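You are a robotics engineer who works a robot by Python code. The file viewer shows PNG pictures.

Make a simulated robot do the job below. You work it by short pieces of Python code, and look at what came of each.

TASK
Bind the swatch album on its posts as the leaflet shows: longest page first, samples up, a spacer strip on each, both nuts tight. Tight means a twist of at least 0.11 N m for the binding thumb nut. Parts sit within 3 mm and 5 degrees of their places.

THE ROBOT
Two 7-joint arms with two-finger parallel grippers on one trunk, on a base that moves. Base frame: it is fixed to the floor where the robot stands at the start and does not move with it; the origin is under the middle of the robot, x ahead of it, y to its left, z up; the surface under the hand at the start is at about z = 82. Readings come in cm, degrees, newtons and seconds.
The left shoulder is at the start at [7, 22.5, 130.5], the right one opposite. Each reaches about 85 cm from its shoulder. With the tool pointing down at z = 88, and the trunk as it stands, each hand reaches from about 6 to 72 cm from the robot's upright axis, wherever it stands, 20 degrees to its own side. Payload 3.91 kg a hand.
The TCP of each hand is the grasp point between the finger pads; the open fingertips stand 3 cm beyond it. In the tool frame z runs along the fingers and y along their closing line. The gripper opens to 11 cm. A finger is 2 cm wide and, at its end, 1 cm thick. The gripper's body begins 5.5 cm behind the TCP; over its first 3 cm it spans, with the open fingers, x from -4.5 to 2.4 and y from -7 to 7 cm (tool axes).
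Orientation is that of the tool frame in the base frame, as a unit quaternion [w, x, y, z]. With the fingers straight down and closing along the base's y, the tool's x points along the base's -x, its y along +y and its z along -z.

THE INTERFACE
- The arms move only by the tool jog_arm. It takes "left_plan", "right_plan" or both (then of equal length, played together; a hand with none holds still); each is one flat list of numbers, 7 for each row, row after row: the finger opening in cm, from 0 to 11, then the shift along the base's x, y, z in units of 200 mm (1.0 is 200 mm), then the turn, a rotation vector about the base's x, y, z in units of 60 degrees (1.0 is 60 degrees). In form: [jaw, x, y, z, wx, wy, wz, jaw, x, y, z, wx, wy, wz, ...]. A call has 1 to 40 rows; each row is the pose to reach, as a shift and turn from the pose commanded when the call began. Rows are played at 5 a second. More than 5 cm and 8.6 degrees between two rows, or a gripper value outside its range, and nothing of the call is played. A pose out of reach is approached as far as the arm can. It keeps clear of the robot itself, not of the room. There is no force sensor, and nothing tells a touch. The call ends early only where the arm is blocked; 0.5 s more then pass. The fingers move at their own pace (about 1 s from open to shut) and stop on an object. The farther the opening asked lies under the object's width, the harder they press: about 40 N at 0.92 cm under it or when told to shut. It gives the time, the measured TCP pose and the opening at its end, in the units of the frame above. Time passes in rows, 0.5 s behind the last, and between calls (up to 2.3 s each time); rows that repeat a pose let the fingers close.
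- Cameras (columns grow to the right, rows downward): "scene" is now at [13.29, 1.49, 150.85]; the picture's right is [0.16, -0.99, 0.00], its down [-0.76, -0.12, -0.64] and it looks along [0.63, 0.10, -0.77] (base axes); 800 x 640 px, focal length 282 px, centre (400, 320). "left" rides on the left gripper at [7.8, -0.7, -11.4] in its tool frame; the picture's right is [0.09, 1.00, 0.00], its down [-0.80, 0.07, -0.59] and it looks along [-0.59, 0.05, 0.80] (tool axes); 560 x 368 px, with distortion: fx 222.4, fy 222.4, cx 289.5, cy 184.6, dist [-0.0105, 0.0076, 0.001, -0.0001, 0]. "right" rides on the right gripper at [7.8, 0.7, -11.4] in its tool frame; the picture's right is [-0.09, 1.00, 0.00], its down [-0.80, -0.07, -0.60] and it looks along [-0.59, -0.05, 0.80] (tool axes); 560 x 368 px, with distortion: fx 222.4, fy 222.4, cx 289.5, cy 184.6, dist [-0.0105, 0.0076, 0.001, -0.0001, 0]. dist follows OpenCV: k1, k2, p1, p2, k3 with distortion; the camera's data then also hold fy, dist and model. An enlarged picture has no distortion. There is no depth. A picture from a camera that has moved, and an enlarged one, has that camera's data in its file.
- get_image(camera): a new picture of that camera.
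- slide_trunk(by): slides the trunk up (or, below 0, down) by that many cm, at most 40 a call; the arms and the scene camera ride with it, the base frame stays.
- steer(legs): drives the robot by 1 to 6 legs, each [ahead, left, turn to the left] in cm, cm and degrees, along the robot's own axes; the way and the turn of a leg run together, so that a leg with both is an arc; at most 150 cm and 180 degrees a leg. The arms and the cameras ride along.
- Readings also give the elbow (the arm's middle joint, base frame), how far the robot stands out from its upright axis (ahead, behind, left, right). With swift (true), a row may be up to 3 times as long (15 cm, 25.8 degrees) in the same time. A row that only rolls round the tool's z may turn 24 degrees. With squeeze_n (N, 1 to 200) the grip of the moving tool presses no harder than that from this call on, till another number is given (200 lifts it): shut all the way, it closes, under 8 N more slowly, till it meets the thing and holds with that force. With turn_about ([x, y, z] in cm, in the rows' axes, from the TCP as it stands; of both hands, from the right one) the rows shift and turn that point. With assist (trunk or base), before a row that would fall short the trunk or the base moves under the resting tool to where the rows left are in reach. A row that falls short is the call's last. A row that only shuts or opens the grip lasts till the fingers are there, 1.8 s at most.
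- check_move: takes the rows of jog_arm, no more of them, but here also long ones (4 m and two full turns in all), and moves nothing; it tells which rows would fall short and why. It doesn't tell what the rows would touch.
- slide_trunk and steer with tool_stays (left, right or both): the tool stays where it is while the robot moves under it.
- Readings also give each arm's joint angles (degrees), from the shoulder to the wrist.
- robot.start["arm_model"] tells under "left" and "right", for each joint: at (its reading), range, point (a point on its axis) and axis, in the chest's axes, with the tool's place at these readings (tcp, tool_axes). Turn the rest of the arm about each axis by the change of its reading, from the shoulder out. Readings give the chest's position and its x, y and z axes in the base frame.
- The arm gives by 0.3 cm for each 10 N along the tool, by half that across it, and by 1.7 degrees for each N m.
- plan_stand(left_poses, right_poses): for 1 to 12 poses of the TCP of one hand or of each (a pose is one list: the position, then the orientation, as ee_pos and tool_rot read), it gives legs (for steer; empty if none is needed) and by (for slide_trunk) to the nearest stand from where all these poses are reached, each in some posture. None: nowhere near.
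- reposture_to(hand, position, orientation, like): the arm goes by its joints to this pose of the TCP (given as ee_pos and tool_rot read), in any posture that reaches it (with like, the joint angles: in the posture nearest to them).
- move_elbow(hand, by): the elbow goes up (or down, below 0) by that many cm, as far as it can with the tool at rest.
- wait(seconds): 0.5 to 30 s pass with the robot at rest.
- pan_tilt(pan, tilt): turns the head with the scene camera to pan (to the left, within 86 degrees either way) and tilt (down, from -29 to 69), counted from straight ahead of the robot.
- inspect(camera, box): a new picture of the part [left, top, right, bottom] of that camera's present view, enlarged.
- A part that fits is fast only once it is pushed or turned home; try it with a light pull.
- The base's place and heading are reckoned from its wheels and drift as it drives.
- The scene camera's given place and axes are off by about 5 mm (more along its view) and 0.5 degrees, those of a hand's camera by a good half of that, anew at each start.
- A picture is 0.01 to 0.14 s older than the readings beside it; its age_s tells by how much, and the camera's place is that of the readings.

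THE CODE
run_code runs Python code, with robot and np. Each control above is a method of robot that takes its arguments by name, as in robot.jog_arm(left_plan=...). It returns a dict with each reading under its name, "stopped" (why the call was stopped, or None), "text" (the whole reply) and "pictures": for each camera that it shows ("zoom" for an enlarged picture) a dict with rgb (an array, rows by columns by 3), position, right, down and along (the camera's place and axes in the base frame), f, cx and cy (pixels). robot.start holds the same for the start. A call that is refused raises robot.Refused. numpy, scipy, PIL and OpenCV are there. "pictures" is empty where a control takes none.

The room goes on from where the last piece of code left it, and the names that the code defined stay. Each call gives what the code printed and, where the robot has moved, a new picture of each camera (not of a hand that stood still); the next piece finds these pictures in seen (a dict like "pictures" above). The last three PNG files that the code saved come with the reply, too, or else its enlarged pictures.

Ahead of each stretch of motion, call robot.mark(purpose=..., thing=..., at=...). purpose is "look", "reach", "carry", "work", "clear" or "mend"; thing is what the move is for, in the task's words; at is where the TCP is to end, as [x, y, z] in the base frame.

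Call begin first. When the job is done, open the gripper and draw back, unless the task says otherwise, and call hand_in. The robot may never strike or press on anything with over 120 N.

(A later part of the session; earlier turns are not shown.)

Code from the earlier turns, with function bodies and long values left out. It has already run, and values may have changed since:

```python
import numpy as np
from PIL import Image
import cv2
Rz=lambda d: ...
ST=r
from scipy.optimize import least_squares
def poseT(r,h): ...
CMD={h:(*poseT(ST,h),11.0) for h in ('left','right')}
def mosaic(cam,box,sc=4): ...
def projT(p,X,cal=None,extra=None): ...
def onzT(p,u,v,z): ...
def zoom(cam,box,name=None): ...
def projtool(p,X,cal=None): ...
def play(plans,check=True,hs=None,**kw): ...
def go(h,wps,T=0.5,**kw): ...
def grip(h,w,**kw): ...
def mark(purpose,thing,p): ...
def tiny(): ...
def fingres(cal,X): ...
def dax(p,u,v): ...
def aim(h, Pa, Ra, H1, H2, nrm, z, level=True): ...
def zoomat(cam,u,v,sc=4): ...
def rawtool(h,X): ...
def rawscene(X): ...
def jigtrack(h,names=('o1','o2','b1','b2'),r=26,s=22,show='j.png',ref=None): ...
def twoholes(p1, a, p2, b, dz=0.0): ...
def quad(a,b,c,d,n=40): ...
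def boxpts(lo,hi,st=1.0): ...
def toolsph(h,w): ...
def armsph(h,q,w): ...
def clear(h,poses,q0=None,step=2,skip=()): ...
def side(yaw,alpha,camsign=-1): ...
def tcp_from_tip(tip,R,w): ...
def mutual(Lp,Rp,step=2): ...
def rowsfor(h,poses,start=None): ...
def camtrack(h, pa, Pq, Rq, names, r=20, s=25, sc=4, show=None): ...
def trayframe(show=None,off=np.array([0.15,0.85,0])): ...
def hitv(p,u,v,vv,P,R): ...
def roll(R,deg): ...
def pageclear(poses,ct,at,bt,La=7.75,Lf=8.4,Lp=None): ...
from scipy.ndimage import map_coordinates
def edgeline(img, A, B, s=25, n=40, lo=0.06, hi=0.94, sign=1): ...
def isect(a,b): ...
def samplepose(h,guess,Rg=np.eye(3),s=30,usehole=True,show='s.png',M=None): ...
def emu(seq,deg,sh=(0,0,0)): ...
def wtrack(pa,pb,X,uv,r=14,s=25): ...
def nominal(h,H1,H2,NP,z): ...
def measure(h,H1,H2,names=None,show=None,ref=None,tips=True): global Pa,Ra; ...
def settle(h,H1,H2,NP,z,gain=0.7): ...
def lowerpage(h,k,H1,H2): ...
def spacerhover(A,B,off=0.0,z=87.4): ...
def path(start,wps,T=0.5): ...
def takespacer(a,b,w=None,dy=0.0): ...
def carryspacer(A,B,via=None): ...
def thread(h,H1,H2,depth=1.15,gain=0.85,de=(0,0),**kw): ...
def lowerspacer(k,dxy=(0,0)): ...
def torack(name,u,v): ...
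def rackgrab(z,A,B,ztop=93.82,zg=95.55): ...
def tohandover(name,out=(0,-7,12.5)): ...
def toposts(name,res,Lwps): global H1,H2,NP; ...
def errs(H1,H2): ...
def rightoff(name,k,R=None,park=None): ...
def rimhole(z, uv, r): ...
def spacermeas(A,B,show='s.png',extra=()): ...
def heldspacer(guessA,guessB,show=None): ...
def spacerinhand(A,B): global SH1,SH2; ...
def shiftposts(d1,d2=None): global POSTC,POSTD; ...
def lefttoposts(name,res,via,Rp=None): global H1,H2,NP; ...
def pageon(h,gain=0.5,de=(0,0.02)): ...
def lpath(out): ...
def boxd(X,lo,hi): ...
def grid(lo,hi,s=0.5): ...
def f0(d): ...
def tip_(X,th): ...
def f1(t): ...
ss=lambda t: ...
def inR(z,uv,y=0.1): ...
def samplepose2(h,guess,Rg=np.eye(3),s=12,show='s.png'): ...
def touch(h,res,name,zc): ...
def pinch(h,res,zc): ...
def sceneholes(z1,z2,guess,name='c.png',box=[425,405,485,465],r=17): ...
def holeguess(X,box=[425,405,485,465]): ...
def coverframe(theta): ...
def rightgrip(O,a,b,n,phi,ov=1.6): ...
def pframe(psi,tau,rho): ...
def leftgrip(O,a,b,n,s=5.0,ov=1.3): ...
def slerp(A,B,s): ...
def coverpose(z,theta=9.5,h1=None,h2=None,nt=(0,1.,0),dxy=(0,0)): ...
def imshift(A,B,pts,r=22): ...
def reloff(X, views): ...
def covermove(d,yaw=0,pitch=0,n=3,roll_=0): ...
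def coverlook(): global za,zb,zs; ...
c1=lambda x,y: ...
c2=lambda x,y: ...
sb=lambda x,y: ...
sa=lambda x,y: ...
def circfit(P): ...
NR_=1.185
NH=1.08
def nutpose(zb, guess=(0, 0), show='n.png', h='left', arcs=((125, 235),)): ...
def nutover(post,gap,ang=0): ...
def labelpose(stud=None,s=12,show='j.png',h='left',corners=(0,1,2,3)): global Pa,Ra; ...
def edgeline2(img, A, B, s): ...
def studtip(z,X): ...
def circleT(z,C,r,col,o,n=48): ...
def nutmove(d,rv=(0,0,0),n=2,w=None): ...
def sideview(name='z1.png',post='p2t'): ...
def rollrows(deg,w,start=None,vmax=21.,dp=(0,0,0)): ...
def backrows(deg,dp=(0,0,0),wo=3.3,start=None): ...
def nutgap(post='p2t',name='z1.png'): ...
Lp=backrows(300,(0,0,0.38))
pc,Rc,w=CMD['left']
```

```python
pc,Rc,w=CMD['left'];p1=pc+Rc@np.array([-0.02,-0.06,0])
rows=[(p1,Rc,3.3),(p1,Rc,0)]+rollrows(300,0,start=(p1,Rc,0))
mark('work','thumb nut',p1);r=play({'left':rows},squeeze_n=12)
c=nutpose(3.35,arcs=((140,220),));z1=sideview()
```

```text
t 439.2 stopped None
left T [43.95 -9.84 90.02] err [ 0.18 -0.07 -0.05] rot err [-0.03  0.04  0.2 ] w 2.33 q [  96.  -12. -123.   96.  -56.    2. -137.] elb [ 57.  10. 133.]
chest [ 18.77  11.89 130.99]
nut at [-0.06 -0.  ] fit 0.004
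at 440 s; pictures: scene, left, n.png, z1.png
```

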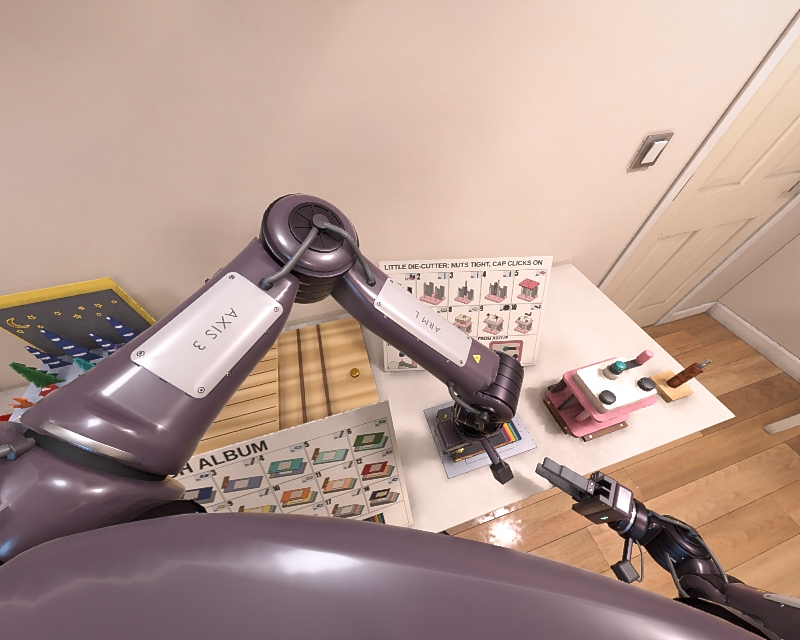

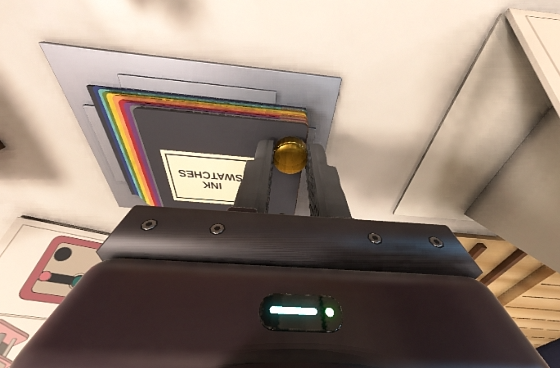

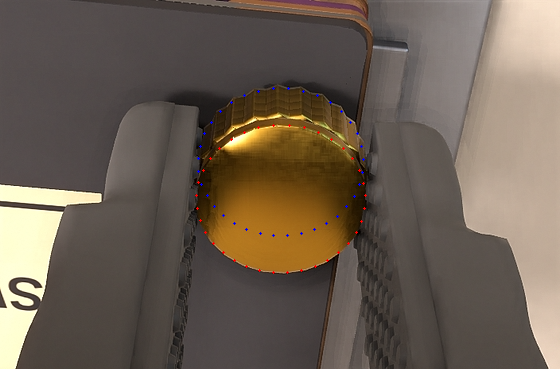

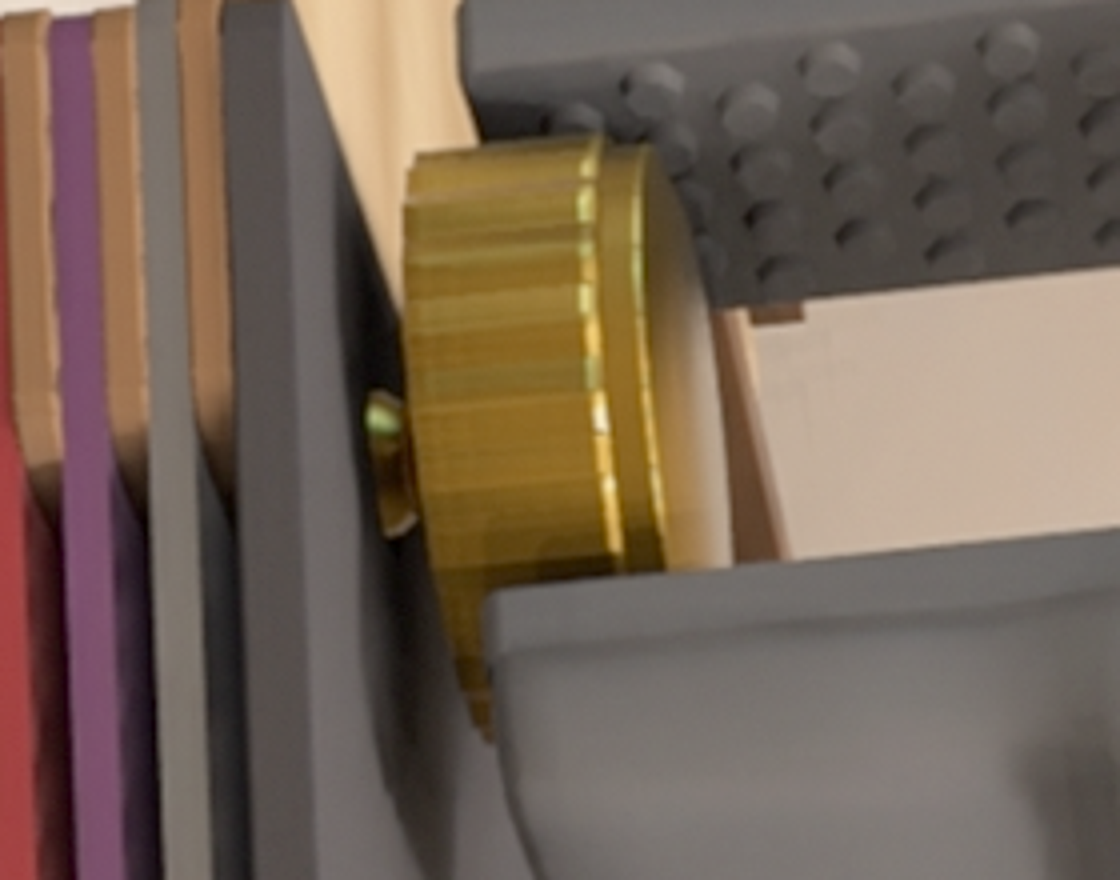

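```python
def stroke(back,fwd,dp=(0,0,-0.06),sq=12):
    B=backrows(back,dp);p,R,_=B[-1]
    rows=B+[(p,R,0)]+rollrows(fwd,0,start=(p,R,0),vmax=22)
    mark('work','thumb nut',p);return play({'left':rows},squeeze_n=sq)
def gapview(post='p2t',name='z1.png'):
    z=sideview(name,post);return z
r=stroke(288,288,(0,0.03,-0.12));c=nutpose(3.3,arcs=((140,220),));z1=gapview()
```

```text
t 448.0 stopped None
left T [43.84 -9.72 89.9 ] err [ 0.06  0.01 -0.05] rot err [-0.16 -0.18 -0.15] w 2.33 q [  94.  -11. -123.   96.  -56.    1. -138.] elb [ 58.  10. 132.]
chest [ 18.74  11.89 131.14]
nut at [ 0.07 -0.01] fit 0.003
at 448 s; pictures: scene, n.png, z1.png
```

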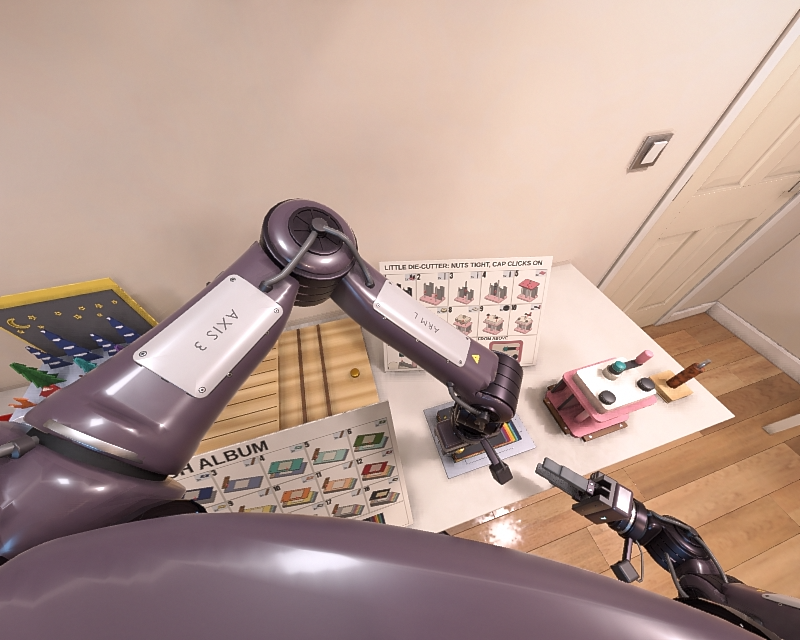

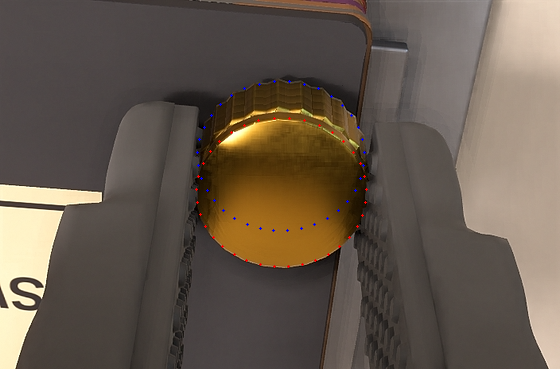

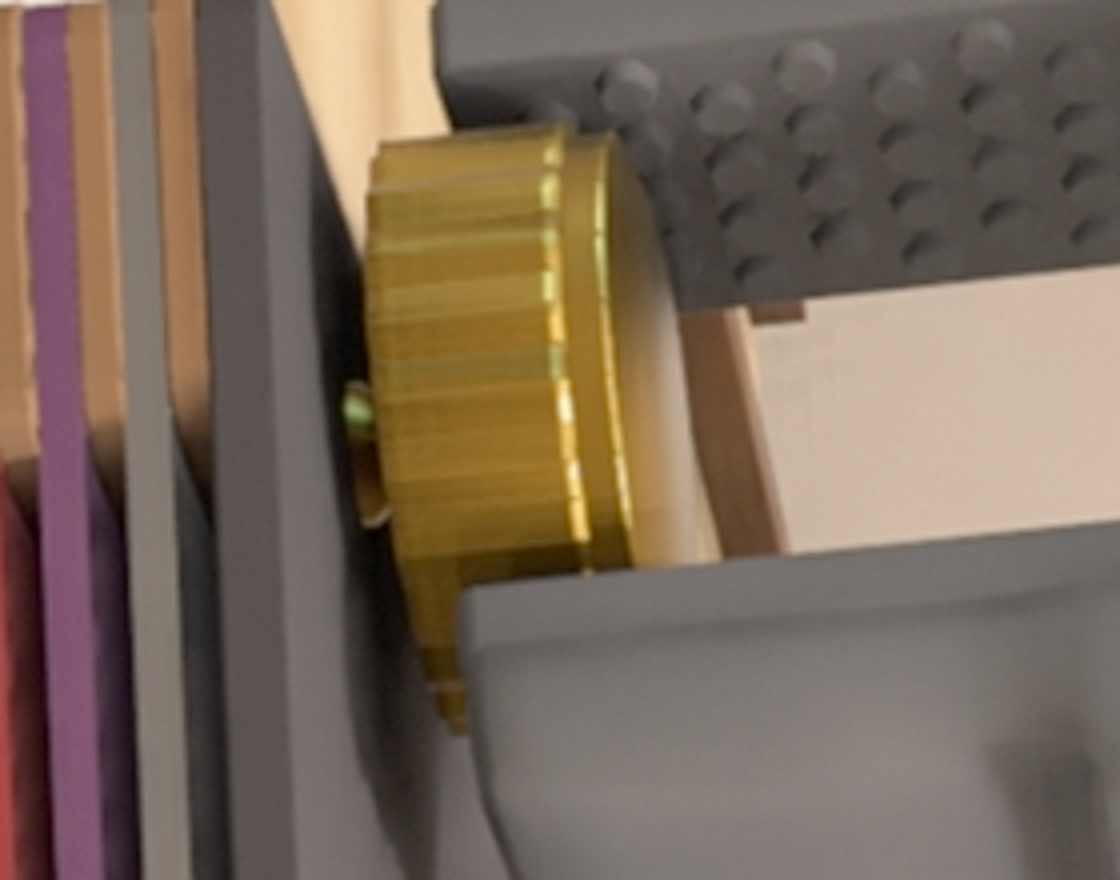

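```python
for i in range(2):
    r=stroke(288,288,(0,0,-0.08))
    if r is None or r['stopped']: break
c=nutpose(3.3,arcs=((140,220),));z1=gapview()
```

```text
t 456.8 stopped None
left T [43.8  -9.72 89.82] err [ 0.02  0.02 -0.05] rot err [-0.17 -0.29 -0.03] w 2.3 q [  95.  -11. -123.   96.  -56.    1. -137.] elb [ 58.  10. 133.]
chest [ 18.9   11.88 131.09]
t 465.8 stopped None
left T [43.95 -9.75 89.7 ] err [ 0.17 -0.01 -0.09] rot err [ 0.18 -0.32 -0.15] w 2.3 q [  94.  -12. -124.   95.  -56.    1. -138.] elb [ 57.   9. 133.]
chest [ 18.82  11.92 131.47]
nut at [ 0.08 -0.01] fit 0.002
at 466 s; pictures: scene, n.png, z1.png
```

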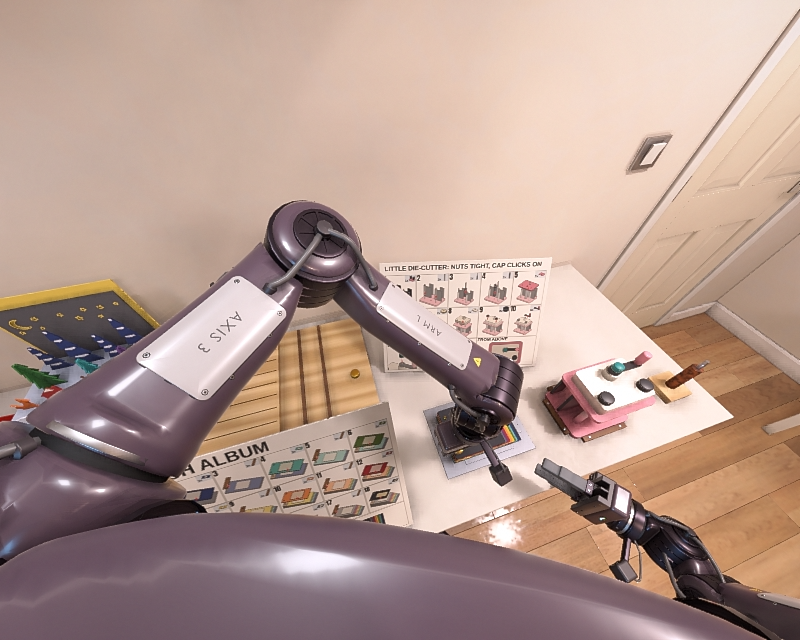

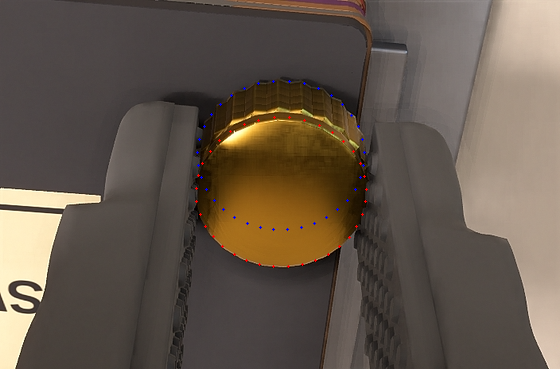

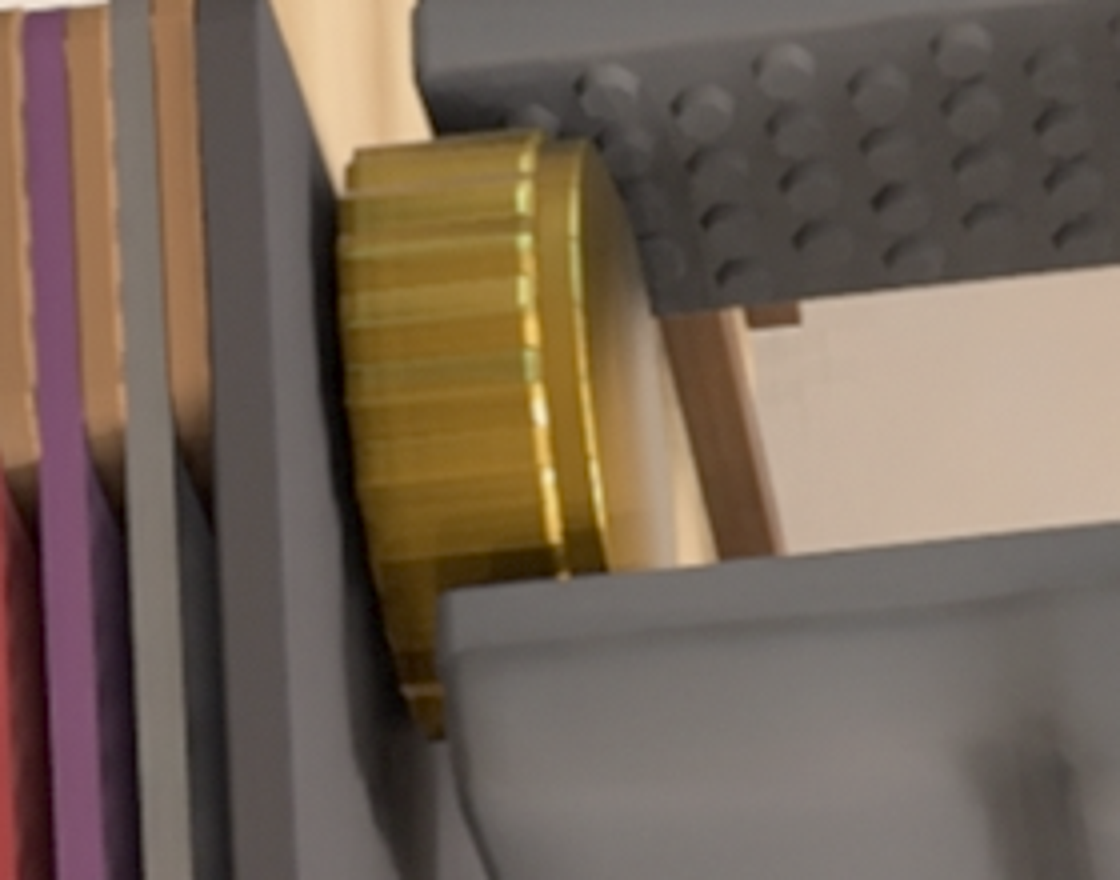

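```python
KN=[]
def knurl(tag=''):
    z=zoomat('left',*rawtool('left',[0.6,0,2.7]),6);KN.append((tag,z))
    ims=[]
    for t,z in KN[-3:]:
        o=np.asarray(z['rgb'])[40:260,130:430].copy();o=(255*(o/255.)**0.7).astype(np.uint8);o=cv2.resize(o,None,fx=1.5,fy=1.5,interpolation=cv2.INTER_CUBIC);cv2.putText(o,t,(5,20),0,0.6,(0,255,0),1);ims.append(o)
    Image.fromarray(np.hstack(ims)).save('k.png')
B=backrows(288,(0,0,-0.08));p,R,_=B[-1];mark('work','thumb nut',p)
r=play({'left':B+[(p,R,0)]},squeeze_n=7);knurl('0')
r=play({'left':rollrows(144,0)});knurl('144');z1=gapview()
```

```text
t 472.0 stopped None
left T [43.9  -9.79 89.69] err [ 0.12 -0.05 -0.02] rot err [0.12 0.1  0.13] w 2.44 q [  80.   -5. -110.   92.  -71.  -11.  141.] elb [ 59.  13. 126.]
chest [ 18.85  11.91 131.36]
t 474.2 stopped None
left T [43.92 -9.82 89.85] err [ 0.14 -0.09  0.14] rot err [ 0.38  0.22 -0.09] w 2.31 q [  91.  -10. -120.   94.  -60.   -1.    4.] elb [ 58.  10. 131.]
chest [ 18.84  11.9  131.36]
at 474 s; pictures: scene, left, k.png, z1.png
```

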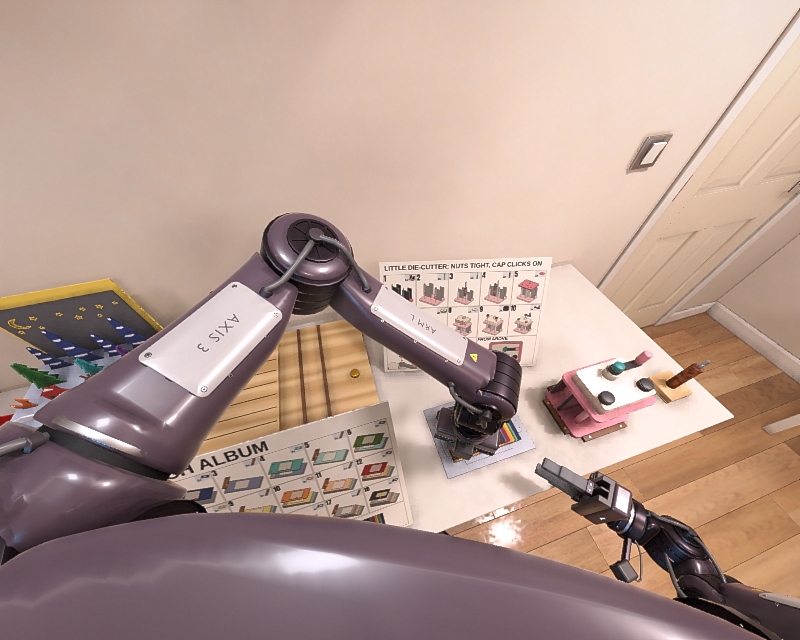

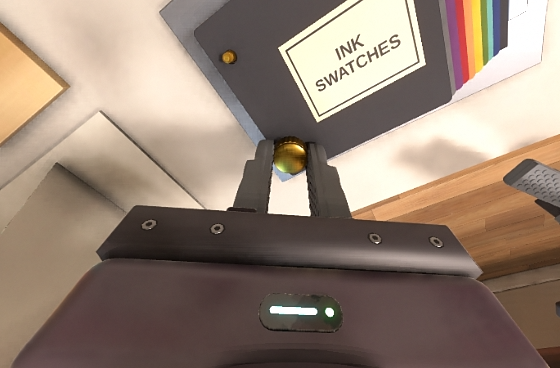

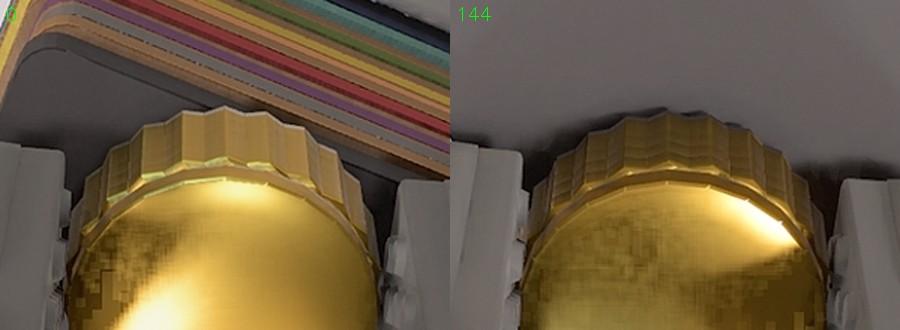

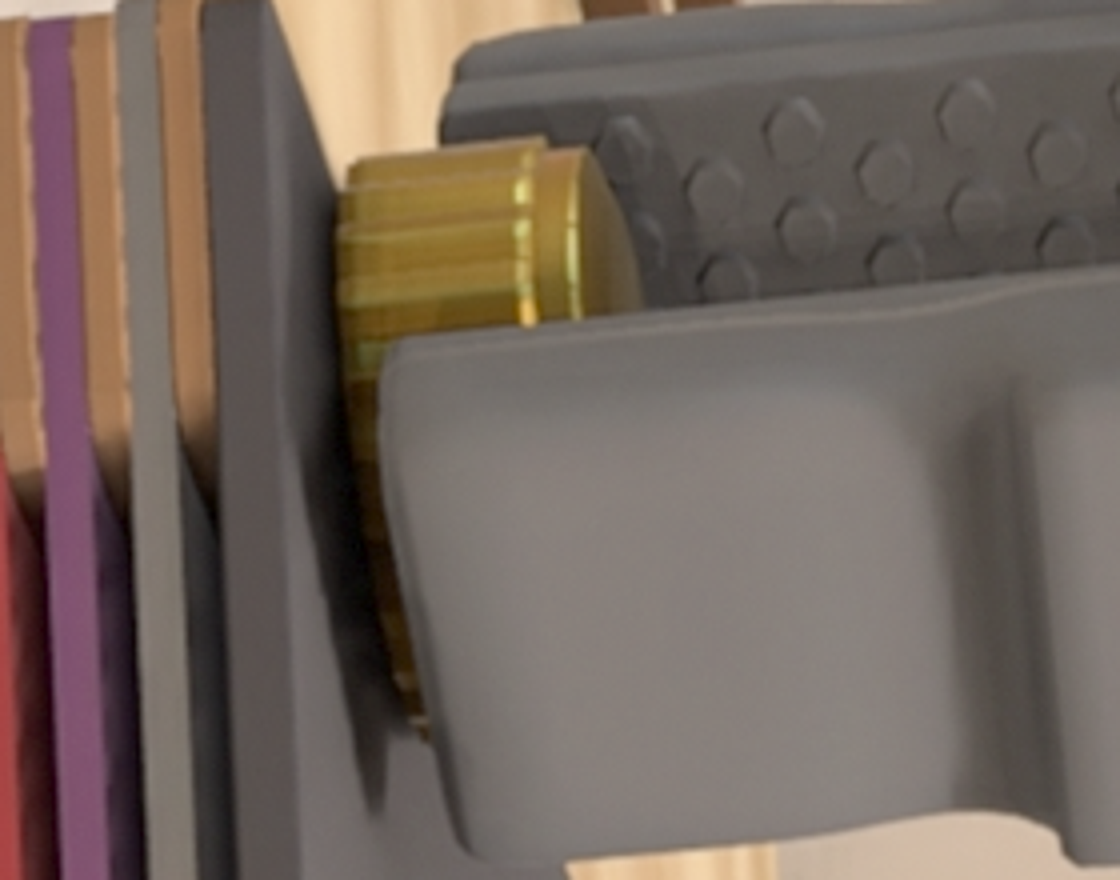

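```python
r=play({'left':rollrows(144,0)});knurl('288');z1=gapview()
```

```text
t 476.2 stopped None
left T [43.76 -9.77 89.71] err [-0.01 -0.04  0.  ] rot err [ 0.19 -0.09  0.2 ] w 2.44 q [  91.  -10. -121.   94.  -59.   -1. -140.] elb [ 58.  10. 131.]
chest [ 18.63  11.88 131.41]
at 476 s; pictures: scene, left, k.png, z1.png
```

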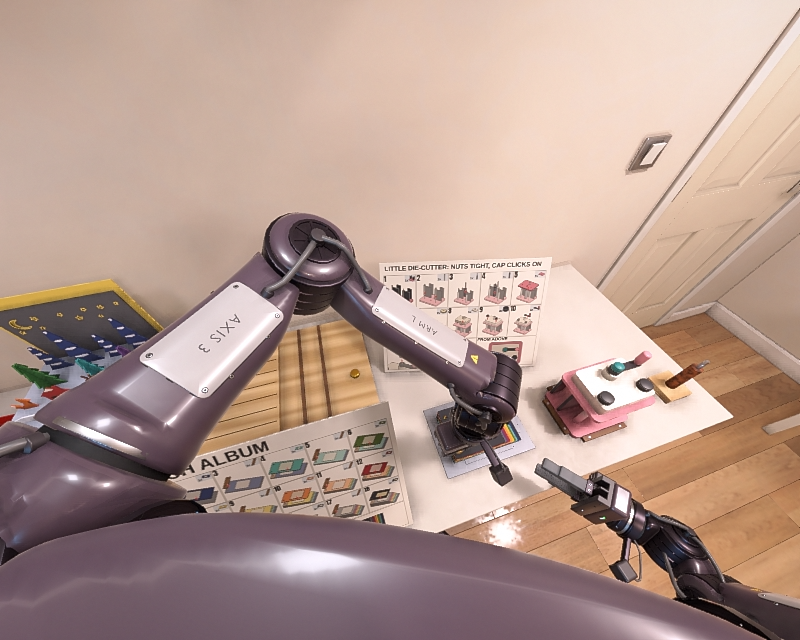

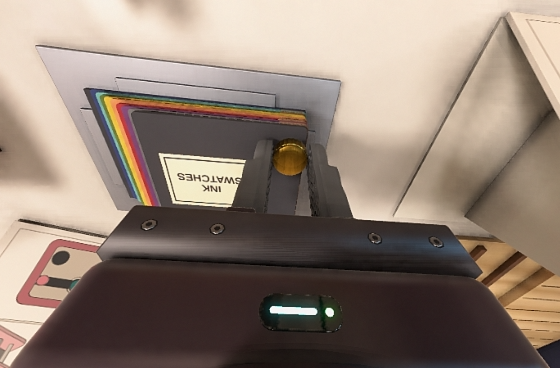

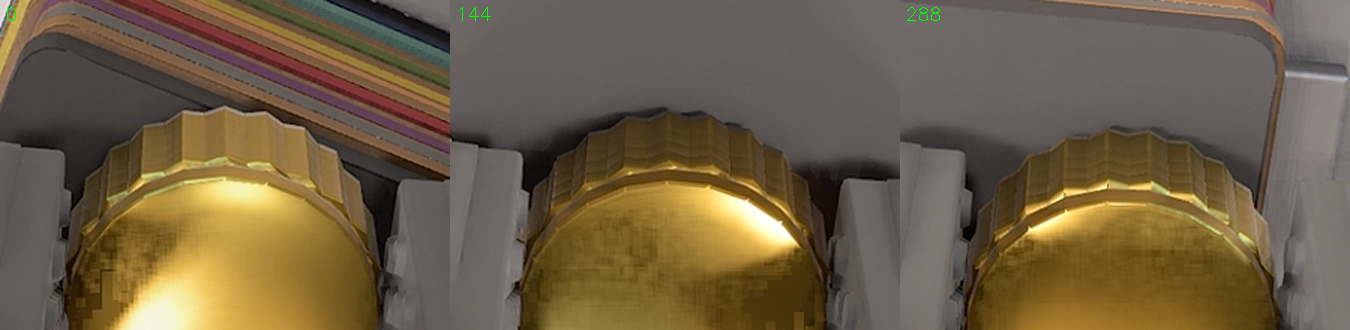

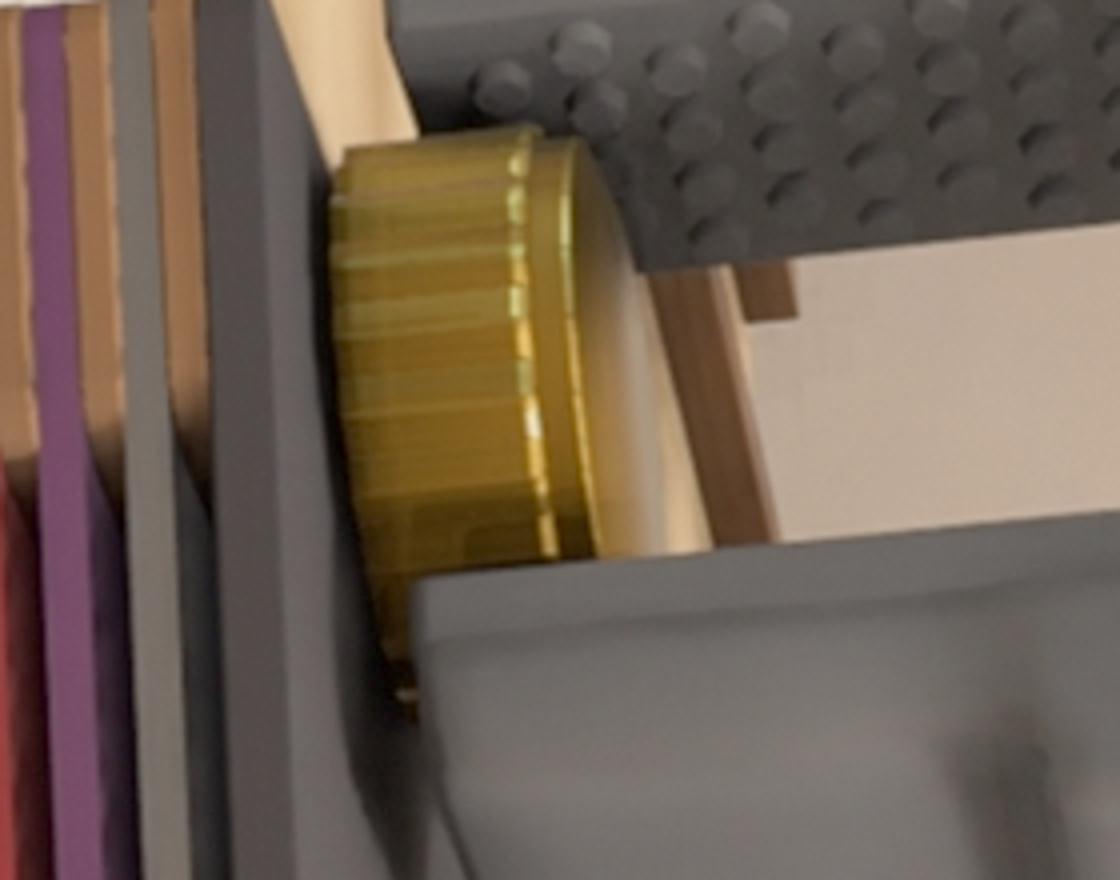

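```python
def jigcheck(name=None):
    z=zoom('scene',[415,380,555,492],name);return z
zj0=jigcheck('zj0.png');print([onzT(zj0,*projT(zj0,np.array(X))[0],82.3).round(2) for X in ([39.6,-6.04,82.3],)],projT(zj0,np.array([[39.6,-6.04,82.3],[39.25,-27.96,82.3]])).round(0))
zs0=zoom('right',[252,35,292,71])
mark('work','thumb nut',CMD['left'][0]);p,R,_=CMD['left']
r=play({'left':[(p,R,0),(p,R@Rz(4),0),(p,R@Rz(10),0),(p,R@Rz(16),0),(p,R@Rz(22),0)]},squeeze_n=20)
knurl('+22');zj1=jigcheck('zj1.png')
```

```text
[array([39.6 , -6.04, 82.3 ])] [[186. 564.]
 [688. 388.]]
t 477.8 stopped None
left T [44.01 -9.79 89.74] err [ 0.24 -0.05  0.03] rot err [-0.01  0.03  0.51] w 2.29 q [  95.  -12. -124.   95.  -55.    1. -159.] elb [ 57.  10. 133.]
chest [ 18.68  11.85 131.4 ]
at 478 s; pictures: scene, left, zj0.png, k.png, zj1.png
```

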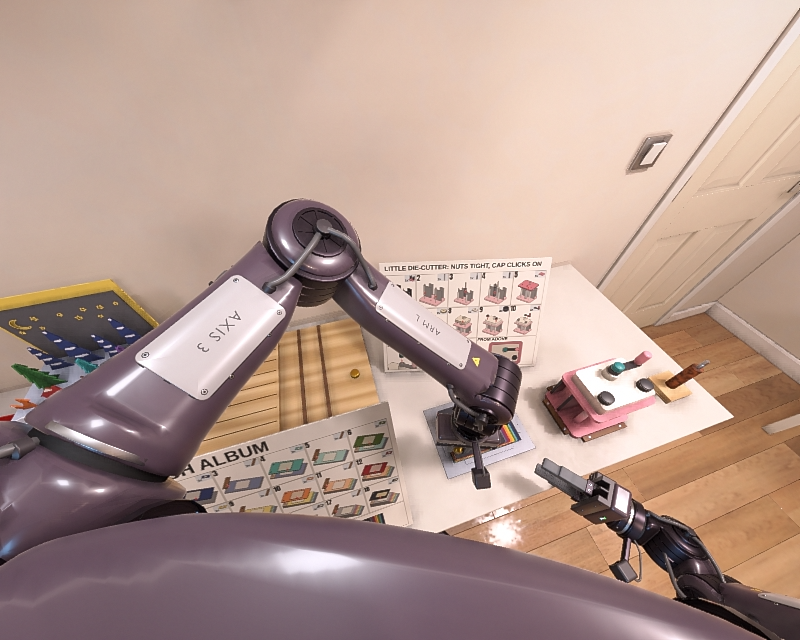

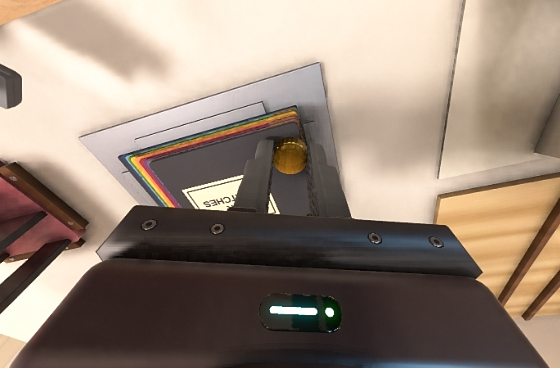

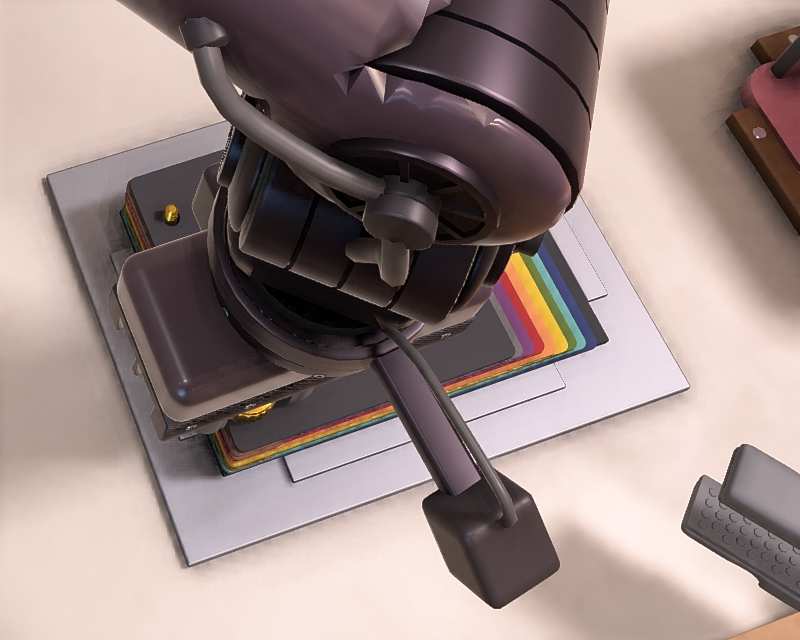

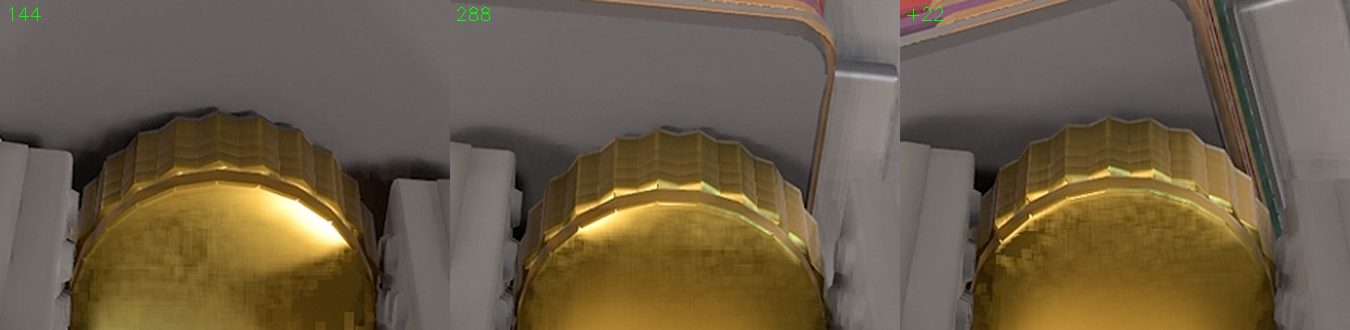

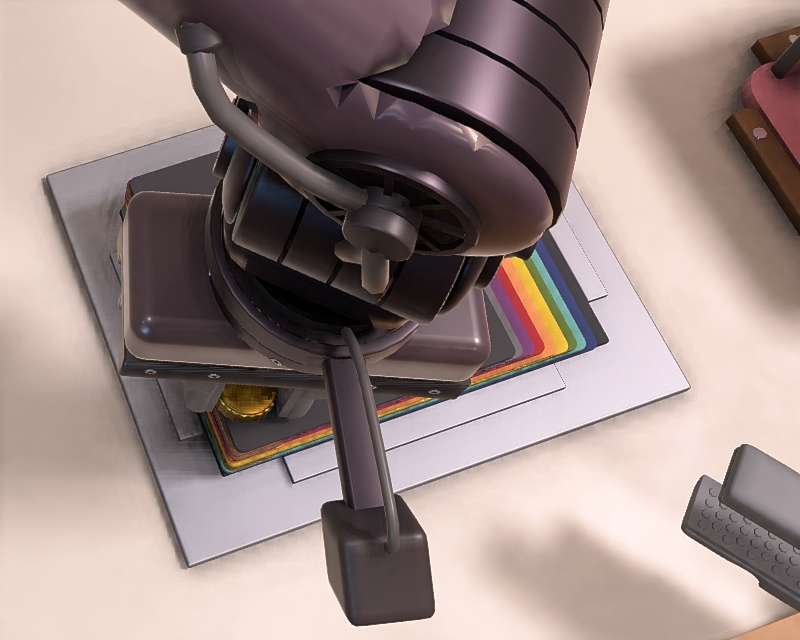

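```python
def capimg(z,zb=3.3,N=240):
    # top view of the cap in tool axes
    im=cv2.GaussianBlur(np.asarray(z['rgb']).astype(np.float32),(0,0),0.9);c=np.array([0,0.]);zt=zb-NH
    for s in (0.3,0.1):
        P=[]
        for th in np.radians(np.linspace(140,220,30)):
            rr_=np.linspace(NR_-s,NR_+s,81);U=projtool(z,np.c_[c[0]+rr_*np.cos(th),c[1]+rr_*np.sin(th),np.full(81,zt)])
            pr=np.stack([map_coordinates(im[...,k],[U[:,1],U[:,0]],order=1,mode='nearest') for k in range(3)],1);g=-np.gradient((pr[:,0]+pr[:,1])/2-pr[:,2]);i=g.argmax();P.append([c[0]+rr_[i]*np.cos(th),c[1]+rr_[i]*np.sin(th)])
        P=np.array(P);c=least_squares(lambda c:np.linalg.norm(P-c,axis=1)-NR_,c,loss='soft_l1',f_scale=0.01).x
    g=np.linspace(-1.25,1.25,N);Y,X=np.meshgrid(g,-g);rr=np.hypot(X,Y);Z=zt-0.12*np.clip(1-(rr/NR_)**2,0,1)
    U=projtool(z,np.c_[(X+c[0]).ravel(),(Y+c[1]).ravel(),Z.ravel()]);o=np.asarray(z['rgb']).astype(np.float32)[...,:2].mean(2)
    return map_coordinates(o,[U[:,1],U[:,0]],order=1,mode='nearest').reshape(N,N),c
def hp(a):
    l=np.log(a+8);return cv2.GaussianBlur(l,(0,0),1.0)-cv2.GaussianBlur(l,(0,0),6)
def capturn(a,b):
    N=a.shape[0];yy,xx=np.mgrid[:N,:N];m=np.hypot(xx-N/2+.5,yy-N/2+.5)<N/2*0.8;A=hp(a);B=hp(b);A=A/np.sqrt(cv2.GaussianBlur(A*A,(0,0),8)+1e-4);B=B/np.sqrt(cv2.GaussianBlur(B*B,(0,0),8)+1e-4);out=[]
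    for t in np.arange(-180,180,1.):
        Ar=cv2.warpAffine(A*m,cv2.getRotationMatrix2D((N/2-.5,N/2-.5),t,1),(N,N)).astype(np.float32)
        out.append((cv2.matchTemplate(np.pad(B*m,5).astype(np.float32),Ar,cv2.TM_CCOEFF_NORMED).max(),t))
    out.sort(reverse=True);top=[]
    for s,t in out:
        if all(abs(t-u)>5 for _,u in top): top.append((round(float(s),2),t))
        if len(top)==3: break
    return top
CI=[capimg(z) for t,z in KN];print([c.round(2) for _,c in CI])
Image.fromarray(np.hstack([np.clip(128+hp(a)*900,0,255).astype(np.uint8) for a,_ in CI])).resize((360*len(CI),360),Image.BICUBIC).save('k.png')
for i in range(1,len(CI)): print(KN[i-1][0],KN[i][0],capturn(CI[i-1][0],CI[i][0]))
```

```text
[array([ 0.03, -0.01]), array([-0.01, -0.01]), array([-0.15, -0.01]), array([-0.05, -0.01])]
0 144 [(0.15, np.float64(-30.0)), (0.15, np.float64(-23.0)), (0.14, np.float64(-36.0))]
144 288 [(0.12, np.float64(13.0)), (0.11, np.float64(22.0)), (0.11, np.float64(33.0))]
288 +22 [(0.38, np.float64(1.0)), (0.38, np.float64(-6.0)), (0.33, np.float64(-12.0))]
at 478 s; pictures: k.png
```

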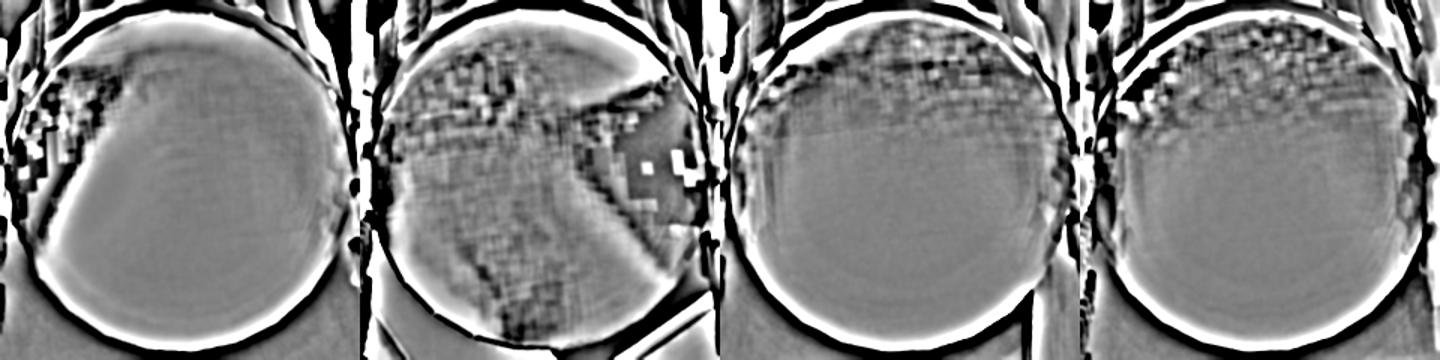

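```python
def phase(z,zb=3.3,n=24,verbose=False):
    _,c=capimg(z,zb,N=8);im=cv2.GaussianBlur(np.asarray(z['rgb']).astype(np.float32),(0,0),0.7);TH_=np.radians(np.arange(-48,48.01,0.5));r=[]
    for th in TH_:
        rr_=np.linspace(1.0,1.45,121);U=projtool(z,np.c_[c[0]+rr_*np.cos(th),c[1]+rr_*np.sin(th),np.full(121,zb)])
        pr=np.stack([map_coordinates(im[...,k],[U[:,1],U[:,0]],order=1,mode='nearest') for k in range(3)],1);y=np.log((pr[:,0]+pr[:,1])/2+5)-np.log(pr[:,2]+5)
        lvl=(np.median(y[:25])+np.median(y[-15:]))/2;k=np.where(y>lvl)[0];k=k[k<110];i=k[-1] if len(k) else 60
        r.append(rr_[i]+(y[i]-lvl)/max(y[i]-y[i+1],1e-3)*(rr_[1]-rr_[0]))
    r=np.array(r);r=r-np.polyval(np.polyfit(TH_,r,3),TH_);r=np.clip(r,-0.04,0.04);w=np.hanning(len(r))
    if verbose: print({m:round(float(abs((r*w*np.exp(-1j*m*TH_)).sum())/w.sum()*2),4) for m in (18,20,22,23,24,25,26,28)})
    F=(r*w*np.exp(-1j*n*TH_)).sum();return round(float(-np.degrees(np.angle(F))/n),1),round(float(abs(F)/w.sum()*2),3)
for t,z in KN: print(t,phase(z,verbose=True))
tiny()
```

```text
{18: 0.0069, 20: 0.0086, 22: 0.0045, 23: 0.0027, 24: 0.0053, 25: 0.0082, 26: 0.01, 28: 0.0092}
0 (7.2, 0.005)
{18: 0.0031, 20: 0.0098, 22: 0.0175, 23: 0.02, 24: 0.0209, 25: 0.02, 26: 0.0175, 28: 0.0098}
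144 (-6.4, 0.021)
{18: 0.0027, 20: 0.0085, 22: 0.0165, 23: 0.0193, 24: 0.0204, 25: 0.0197, 26: 0.0171, 28: 0.0093}
288 (5.0, 0.02)
{18: 0.0013, 20: 0.0089, 22: 0.0169, 23: 0.0195, 24: 0.0204, 25: 0.0195, 26: 0.017, 28: 0.0094}
+22 (5.1, 0.02)
at 478 s; pictures: t.png
```

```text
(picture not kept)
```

```python
def snap():
    return dict(M=mosaic('left',[0,0,559,205],2),pose=poseT(ST,'left')[:2],q=np.array(ST['left_joint angles']))
def yawchange(A,B,pts):
    # motion of the tool between two pictures, from jig corners (T frame)
    P,R=A['pose'];ga=cv2.cvtColor(np.asarray(A['M']['rgb']),cv2.COLOR_RGB2GRAY).astype(np.float32);gb=cv2.cvtColor(np.asarray(B['M']['rgb']),cv2.COLOR_RGB2GRAY).astype(np.float32)
    ga8,gb8=ga.astype(np.uint8),gb.astype(np.uint8);X=(np.array(pts)-P)@R;uv=projtool(A['M'],X).astype(np.float32)
    ok=(uv[:,0]>25)&(uv[:,1]>25)&(uv[:,0]<ga.shape[1]-25)&(uv[:,1]<ga.shape[0]-25);X=X[ok];uv=uv[ok]
    u2,st,er=cv2.calcOpticalFlowPyrLK(ga8,gb8,uv.reshape(-1,1,2),None,winSize=(41,41),maxLevel=2);u2=u2.reshape(-1,2)
    f=lambda x:np.r_[(projtool(B['M'],(X-[x[0],x[1],x[3]])@Rz(x[2]))-u2).ravel(),x[3]*10]
    s=least_squares(f,np.zeros(4),loss='soft_l1',f_scale=0.3);print('points',len(X),'tool moved',s.x.round(3),'(x,y cm; clockwise deg; z) res',np.abs(s.fun).max().round(2));return s.x
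JC=[[39.6,-6.04,82.3],[39.25,-27.96,82.3],[40.77,-23.06,82.7],[40.9,-11.0,82.7],[39.58,-35.89,83.],[53.59,3.32,82.3],[48.57,-36.24,83.],[44.9,-12.2,86.3],[44.8,-19.2,86.3]]
S0=snap();grip('left',3.3);S1=snap();yawchange(S0,S1,JC);print(S0['q'],S1['q'])
knurl('open');print(phase(KN[-1][1]));z1=gapview()
```

```text
t 478.9 stopped None
left T [43.98 -9.8  89.78] err [ 0.2  -0.06  0.07] rot err [ 0.1  -0.   -0.08] w 3.3 q [  95.  -12. -124.   95.  -55.    1. -160.] elb [ 57.   9. 132.]
chest [ 18.66  11.85 131.4 ]
points 8 tool moved [ 0.04 -0.03  0.45 -0.04] (x,y cm; clockwise deg; z) res 16.88
[  94.6  -12.  -124.    95.1  -55.1    1.  -159.1] [  94.7  -12.1 -124.1   95.1  -55.     1.2 -159.5]
(4.4, 0.021)
at 479 s; pictures: scene, left, k.png, z1.png
```

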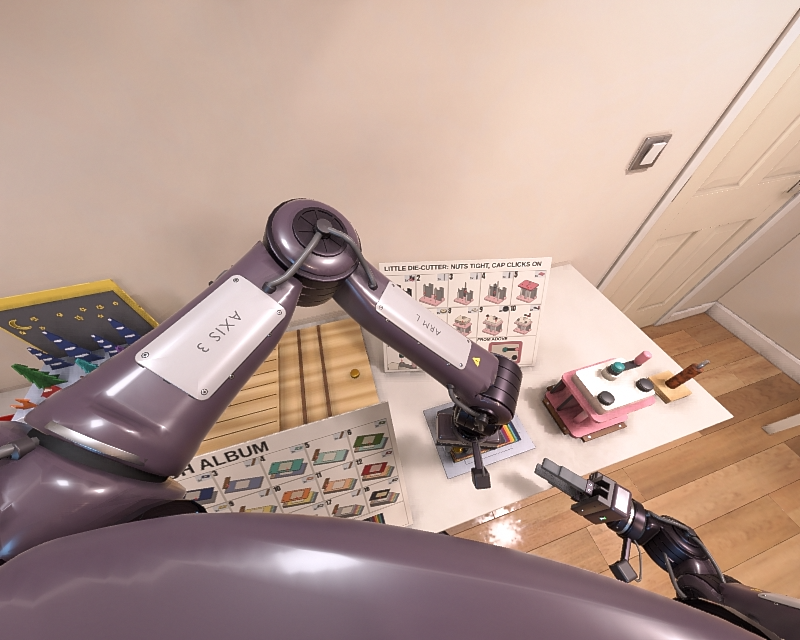

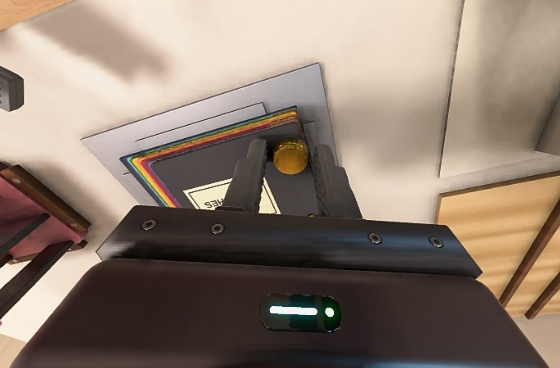

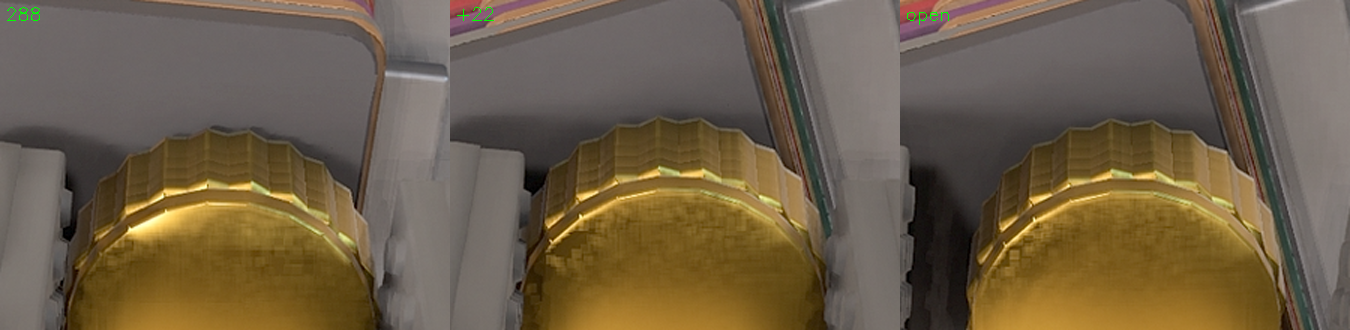

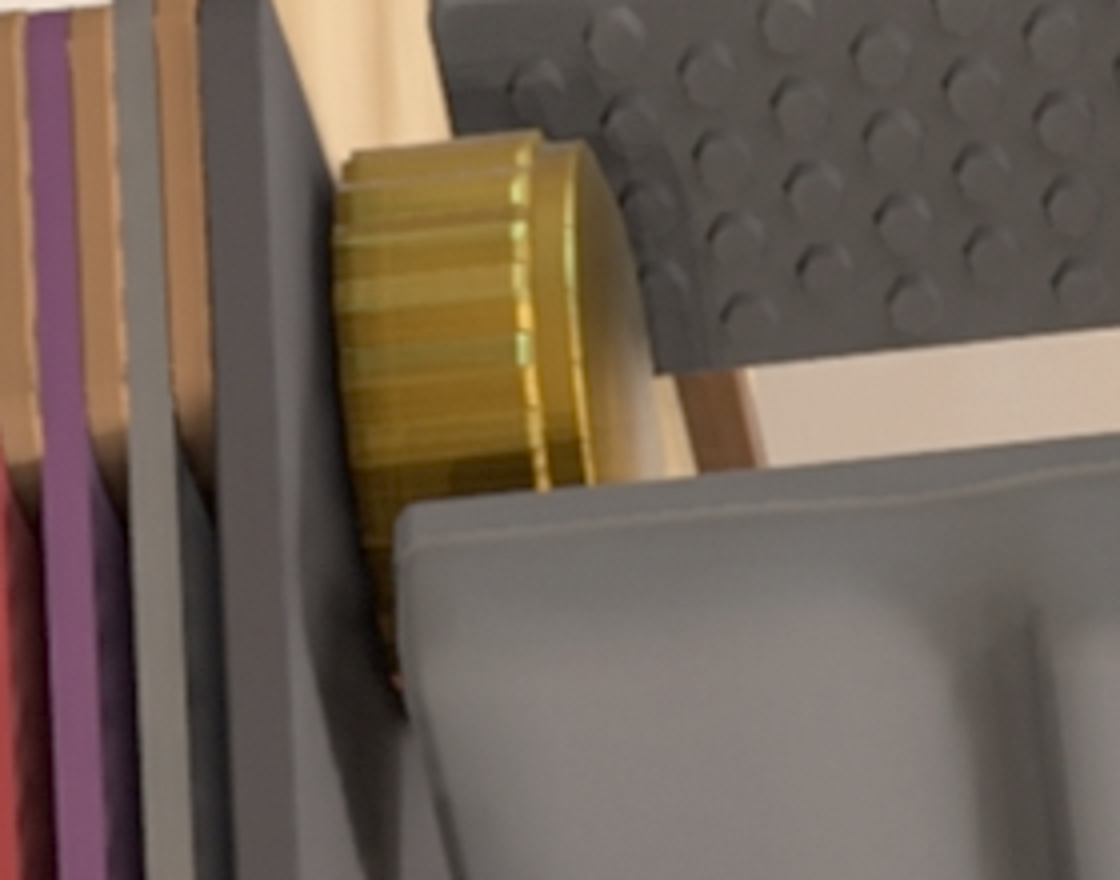

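```python
mark('work','thumb nut',CMD['left'][0]);p,R,_=CMD['left'];ph0=phase(KN[-1][1])
r=play({'left':[(p,R,0),(p,R@Rz(3.5),0),(p,R@Rz(7),0)]},squeeze_n=13)
knurl('+7');print(ph0,phase(KN[-1][1]));S2=snap();yawchange(S1,S2,JC)
```

```text
t 480.8 stopped None
left T [44.05 -9.8  89.79] err [ 0.27 -0.06  0.08] rot err [ 0.18 -0.04  0.31] w 2.35 q [  96.  -13. -125.   95.  -54.    2. -165.] elb [ 57.   9. 133.]
chest [ 18.67  11.89 131.4 ]
(4.4, 0.021) (-1.0, 0.019)
points 8 tool moved [-0.05 -0.01  5.98 -0.23] (x,y cm; clockwise deg; z) res 19.95
at 481 s; pictures: scene, left, k.png
```

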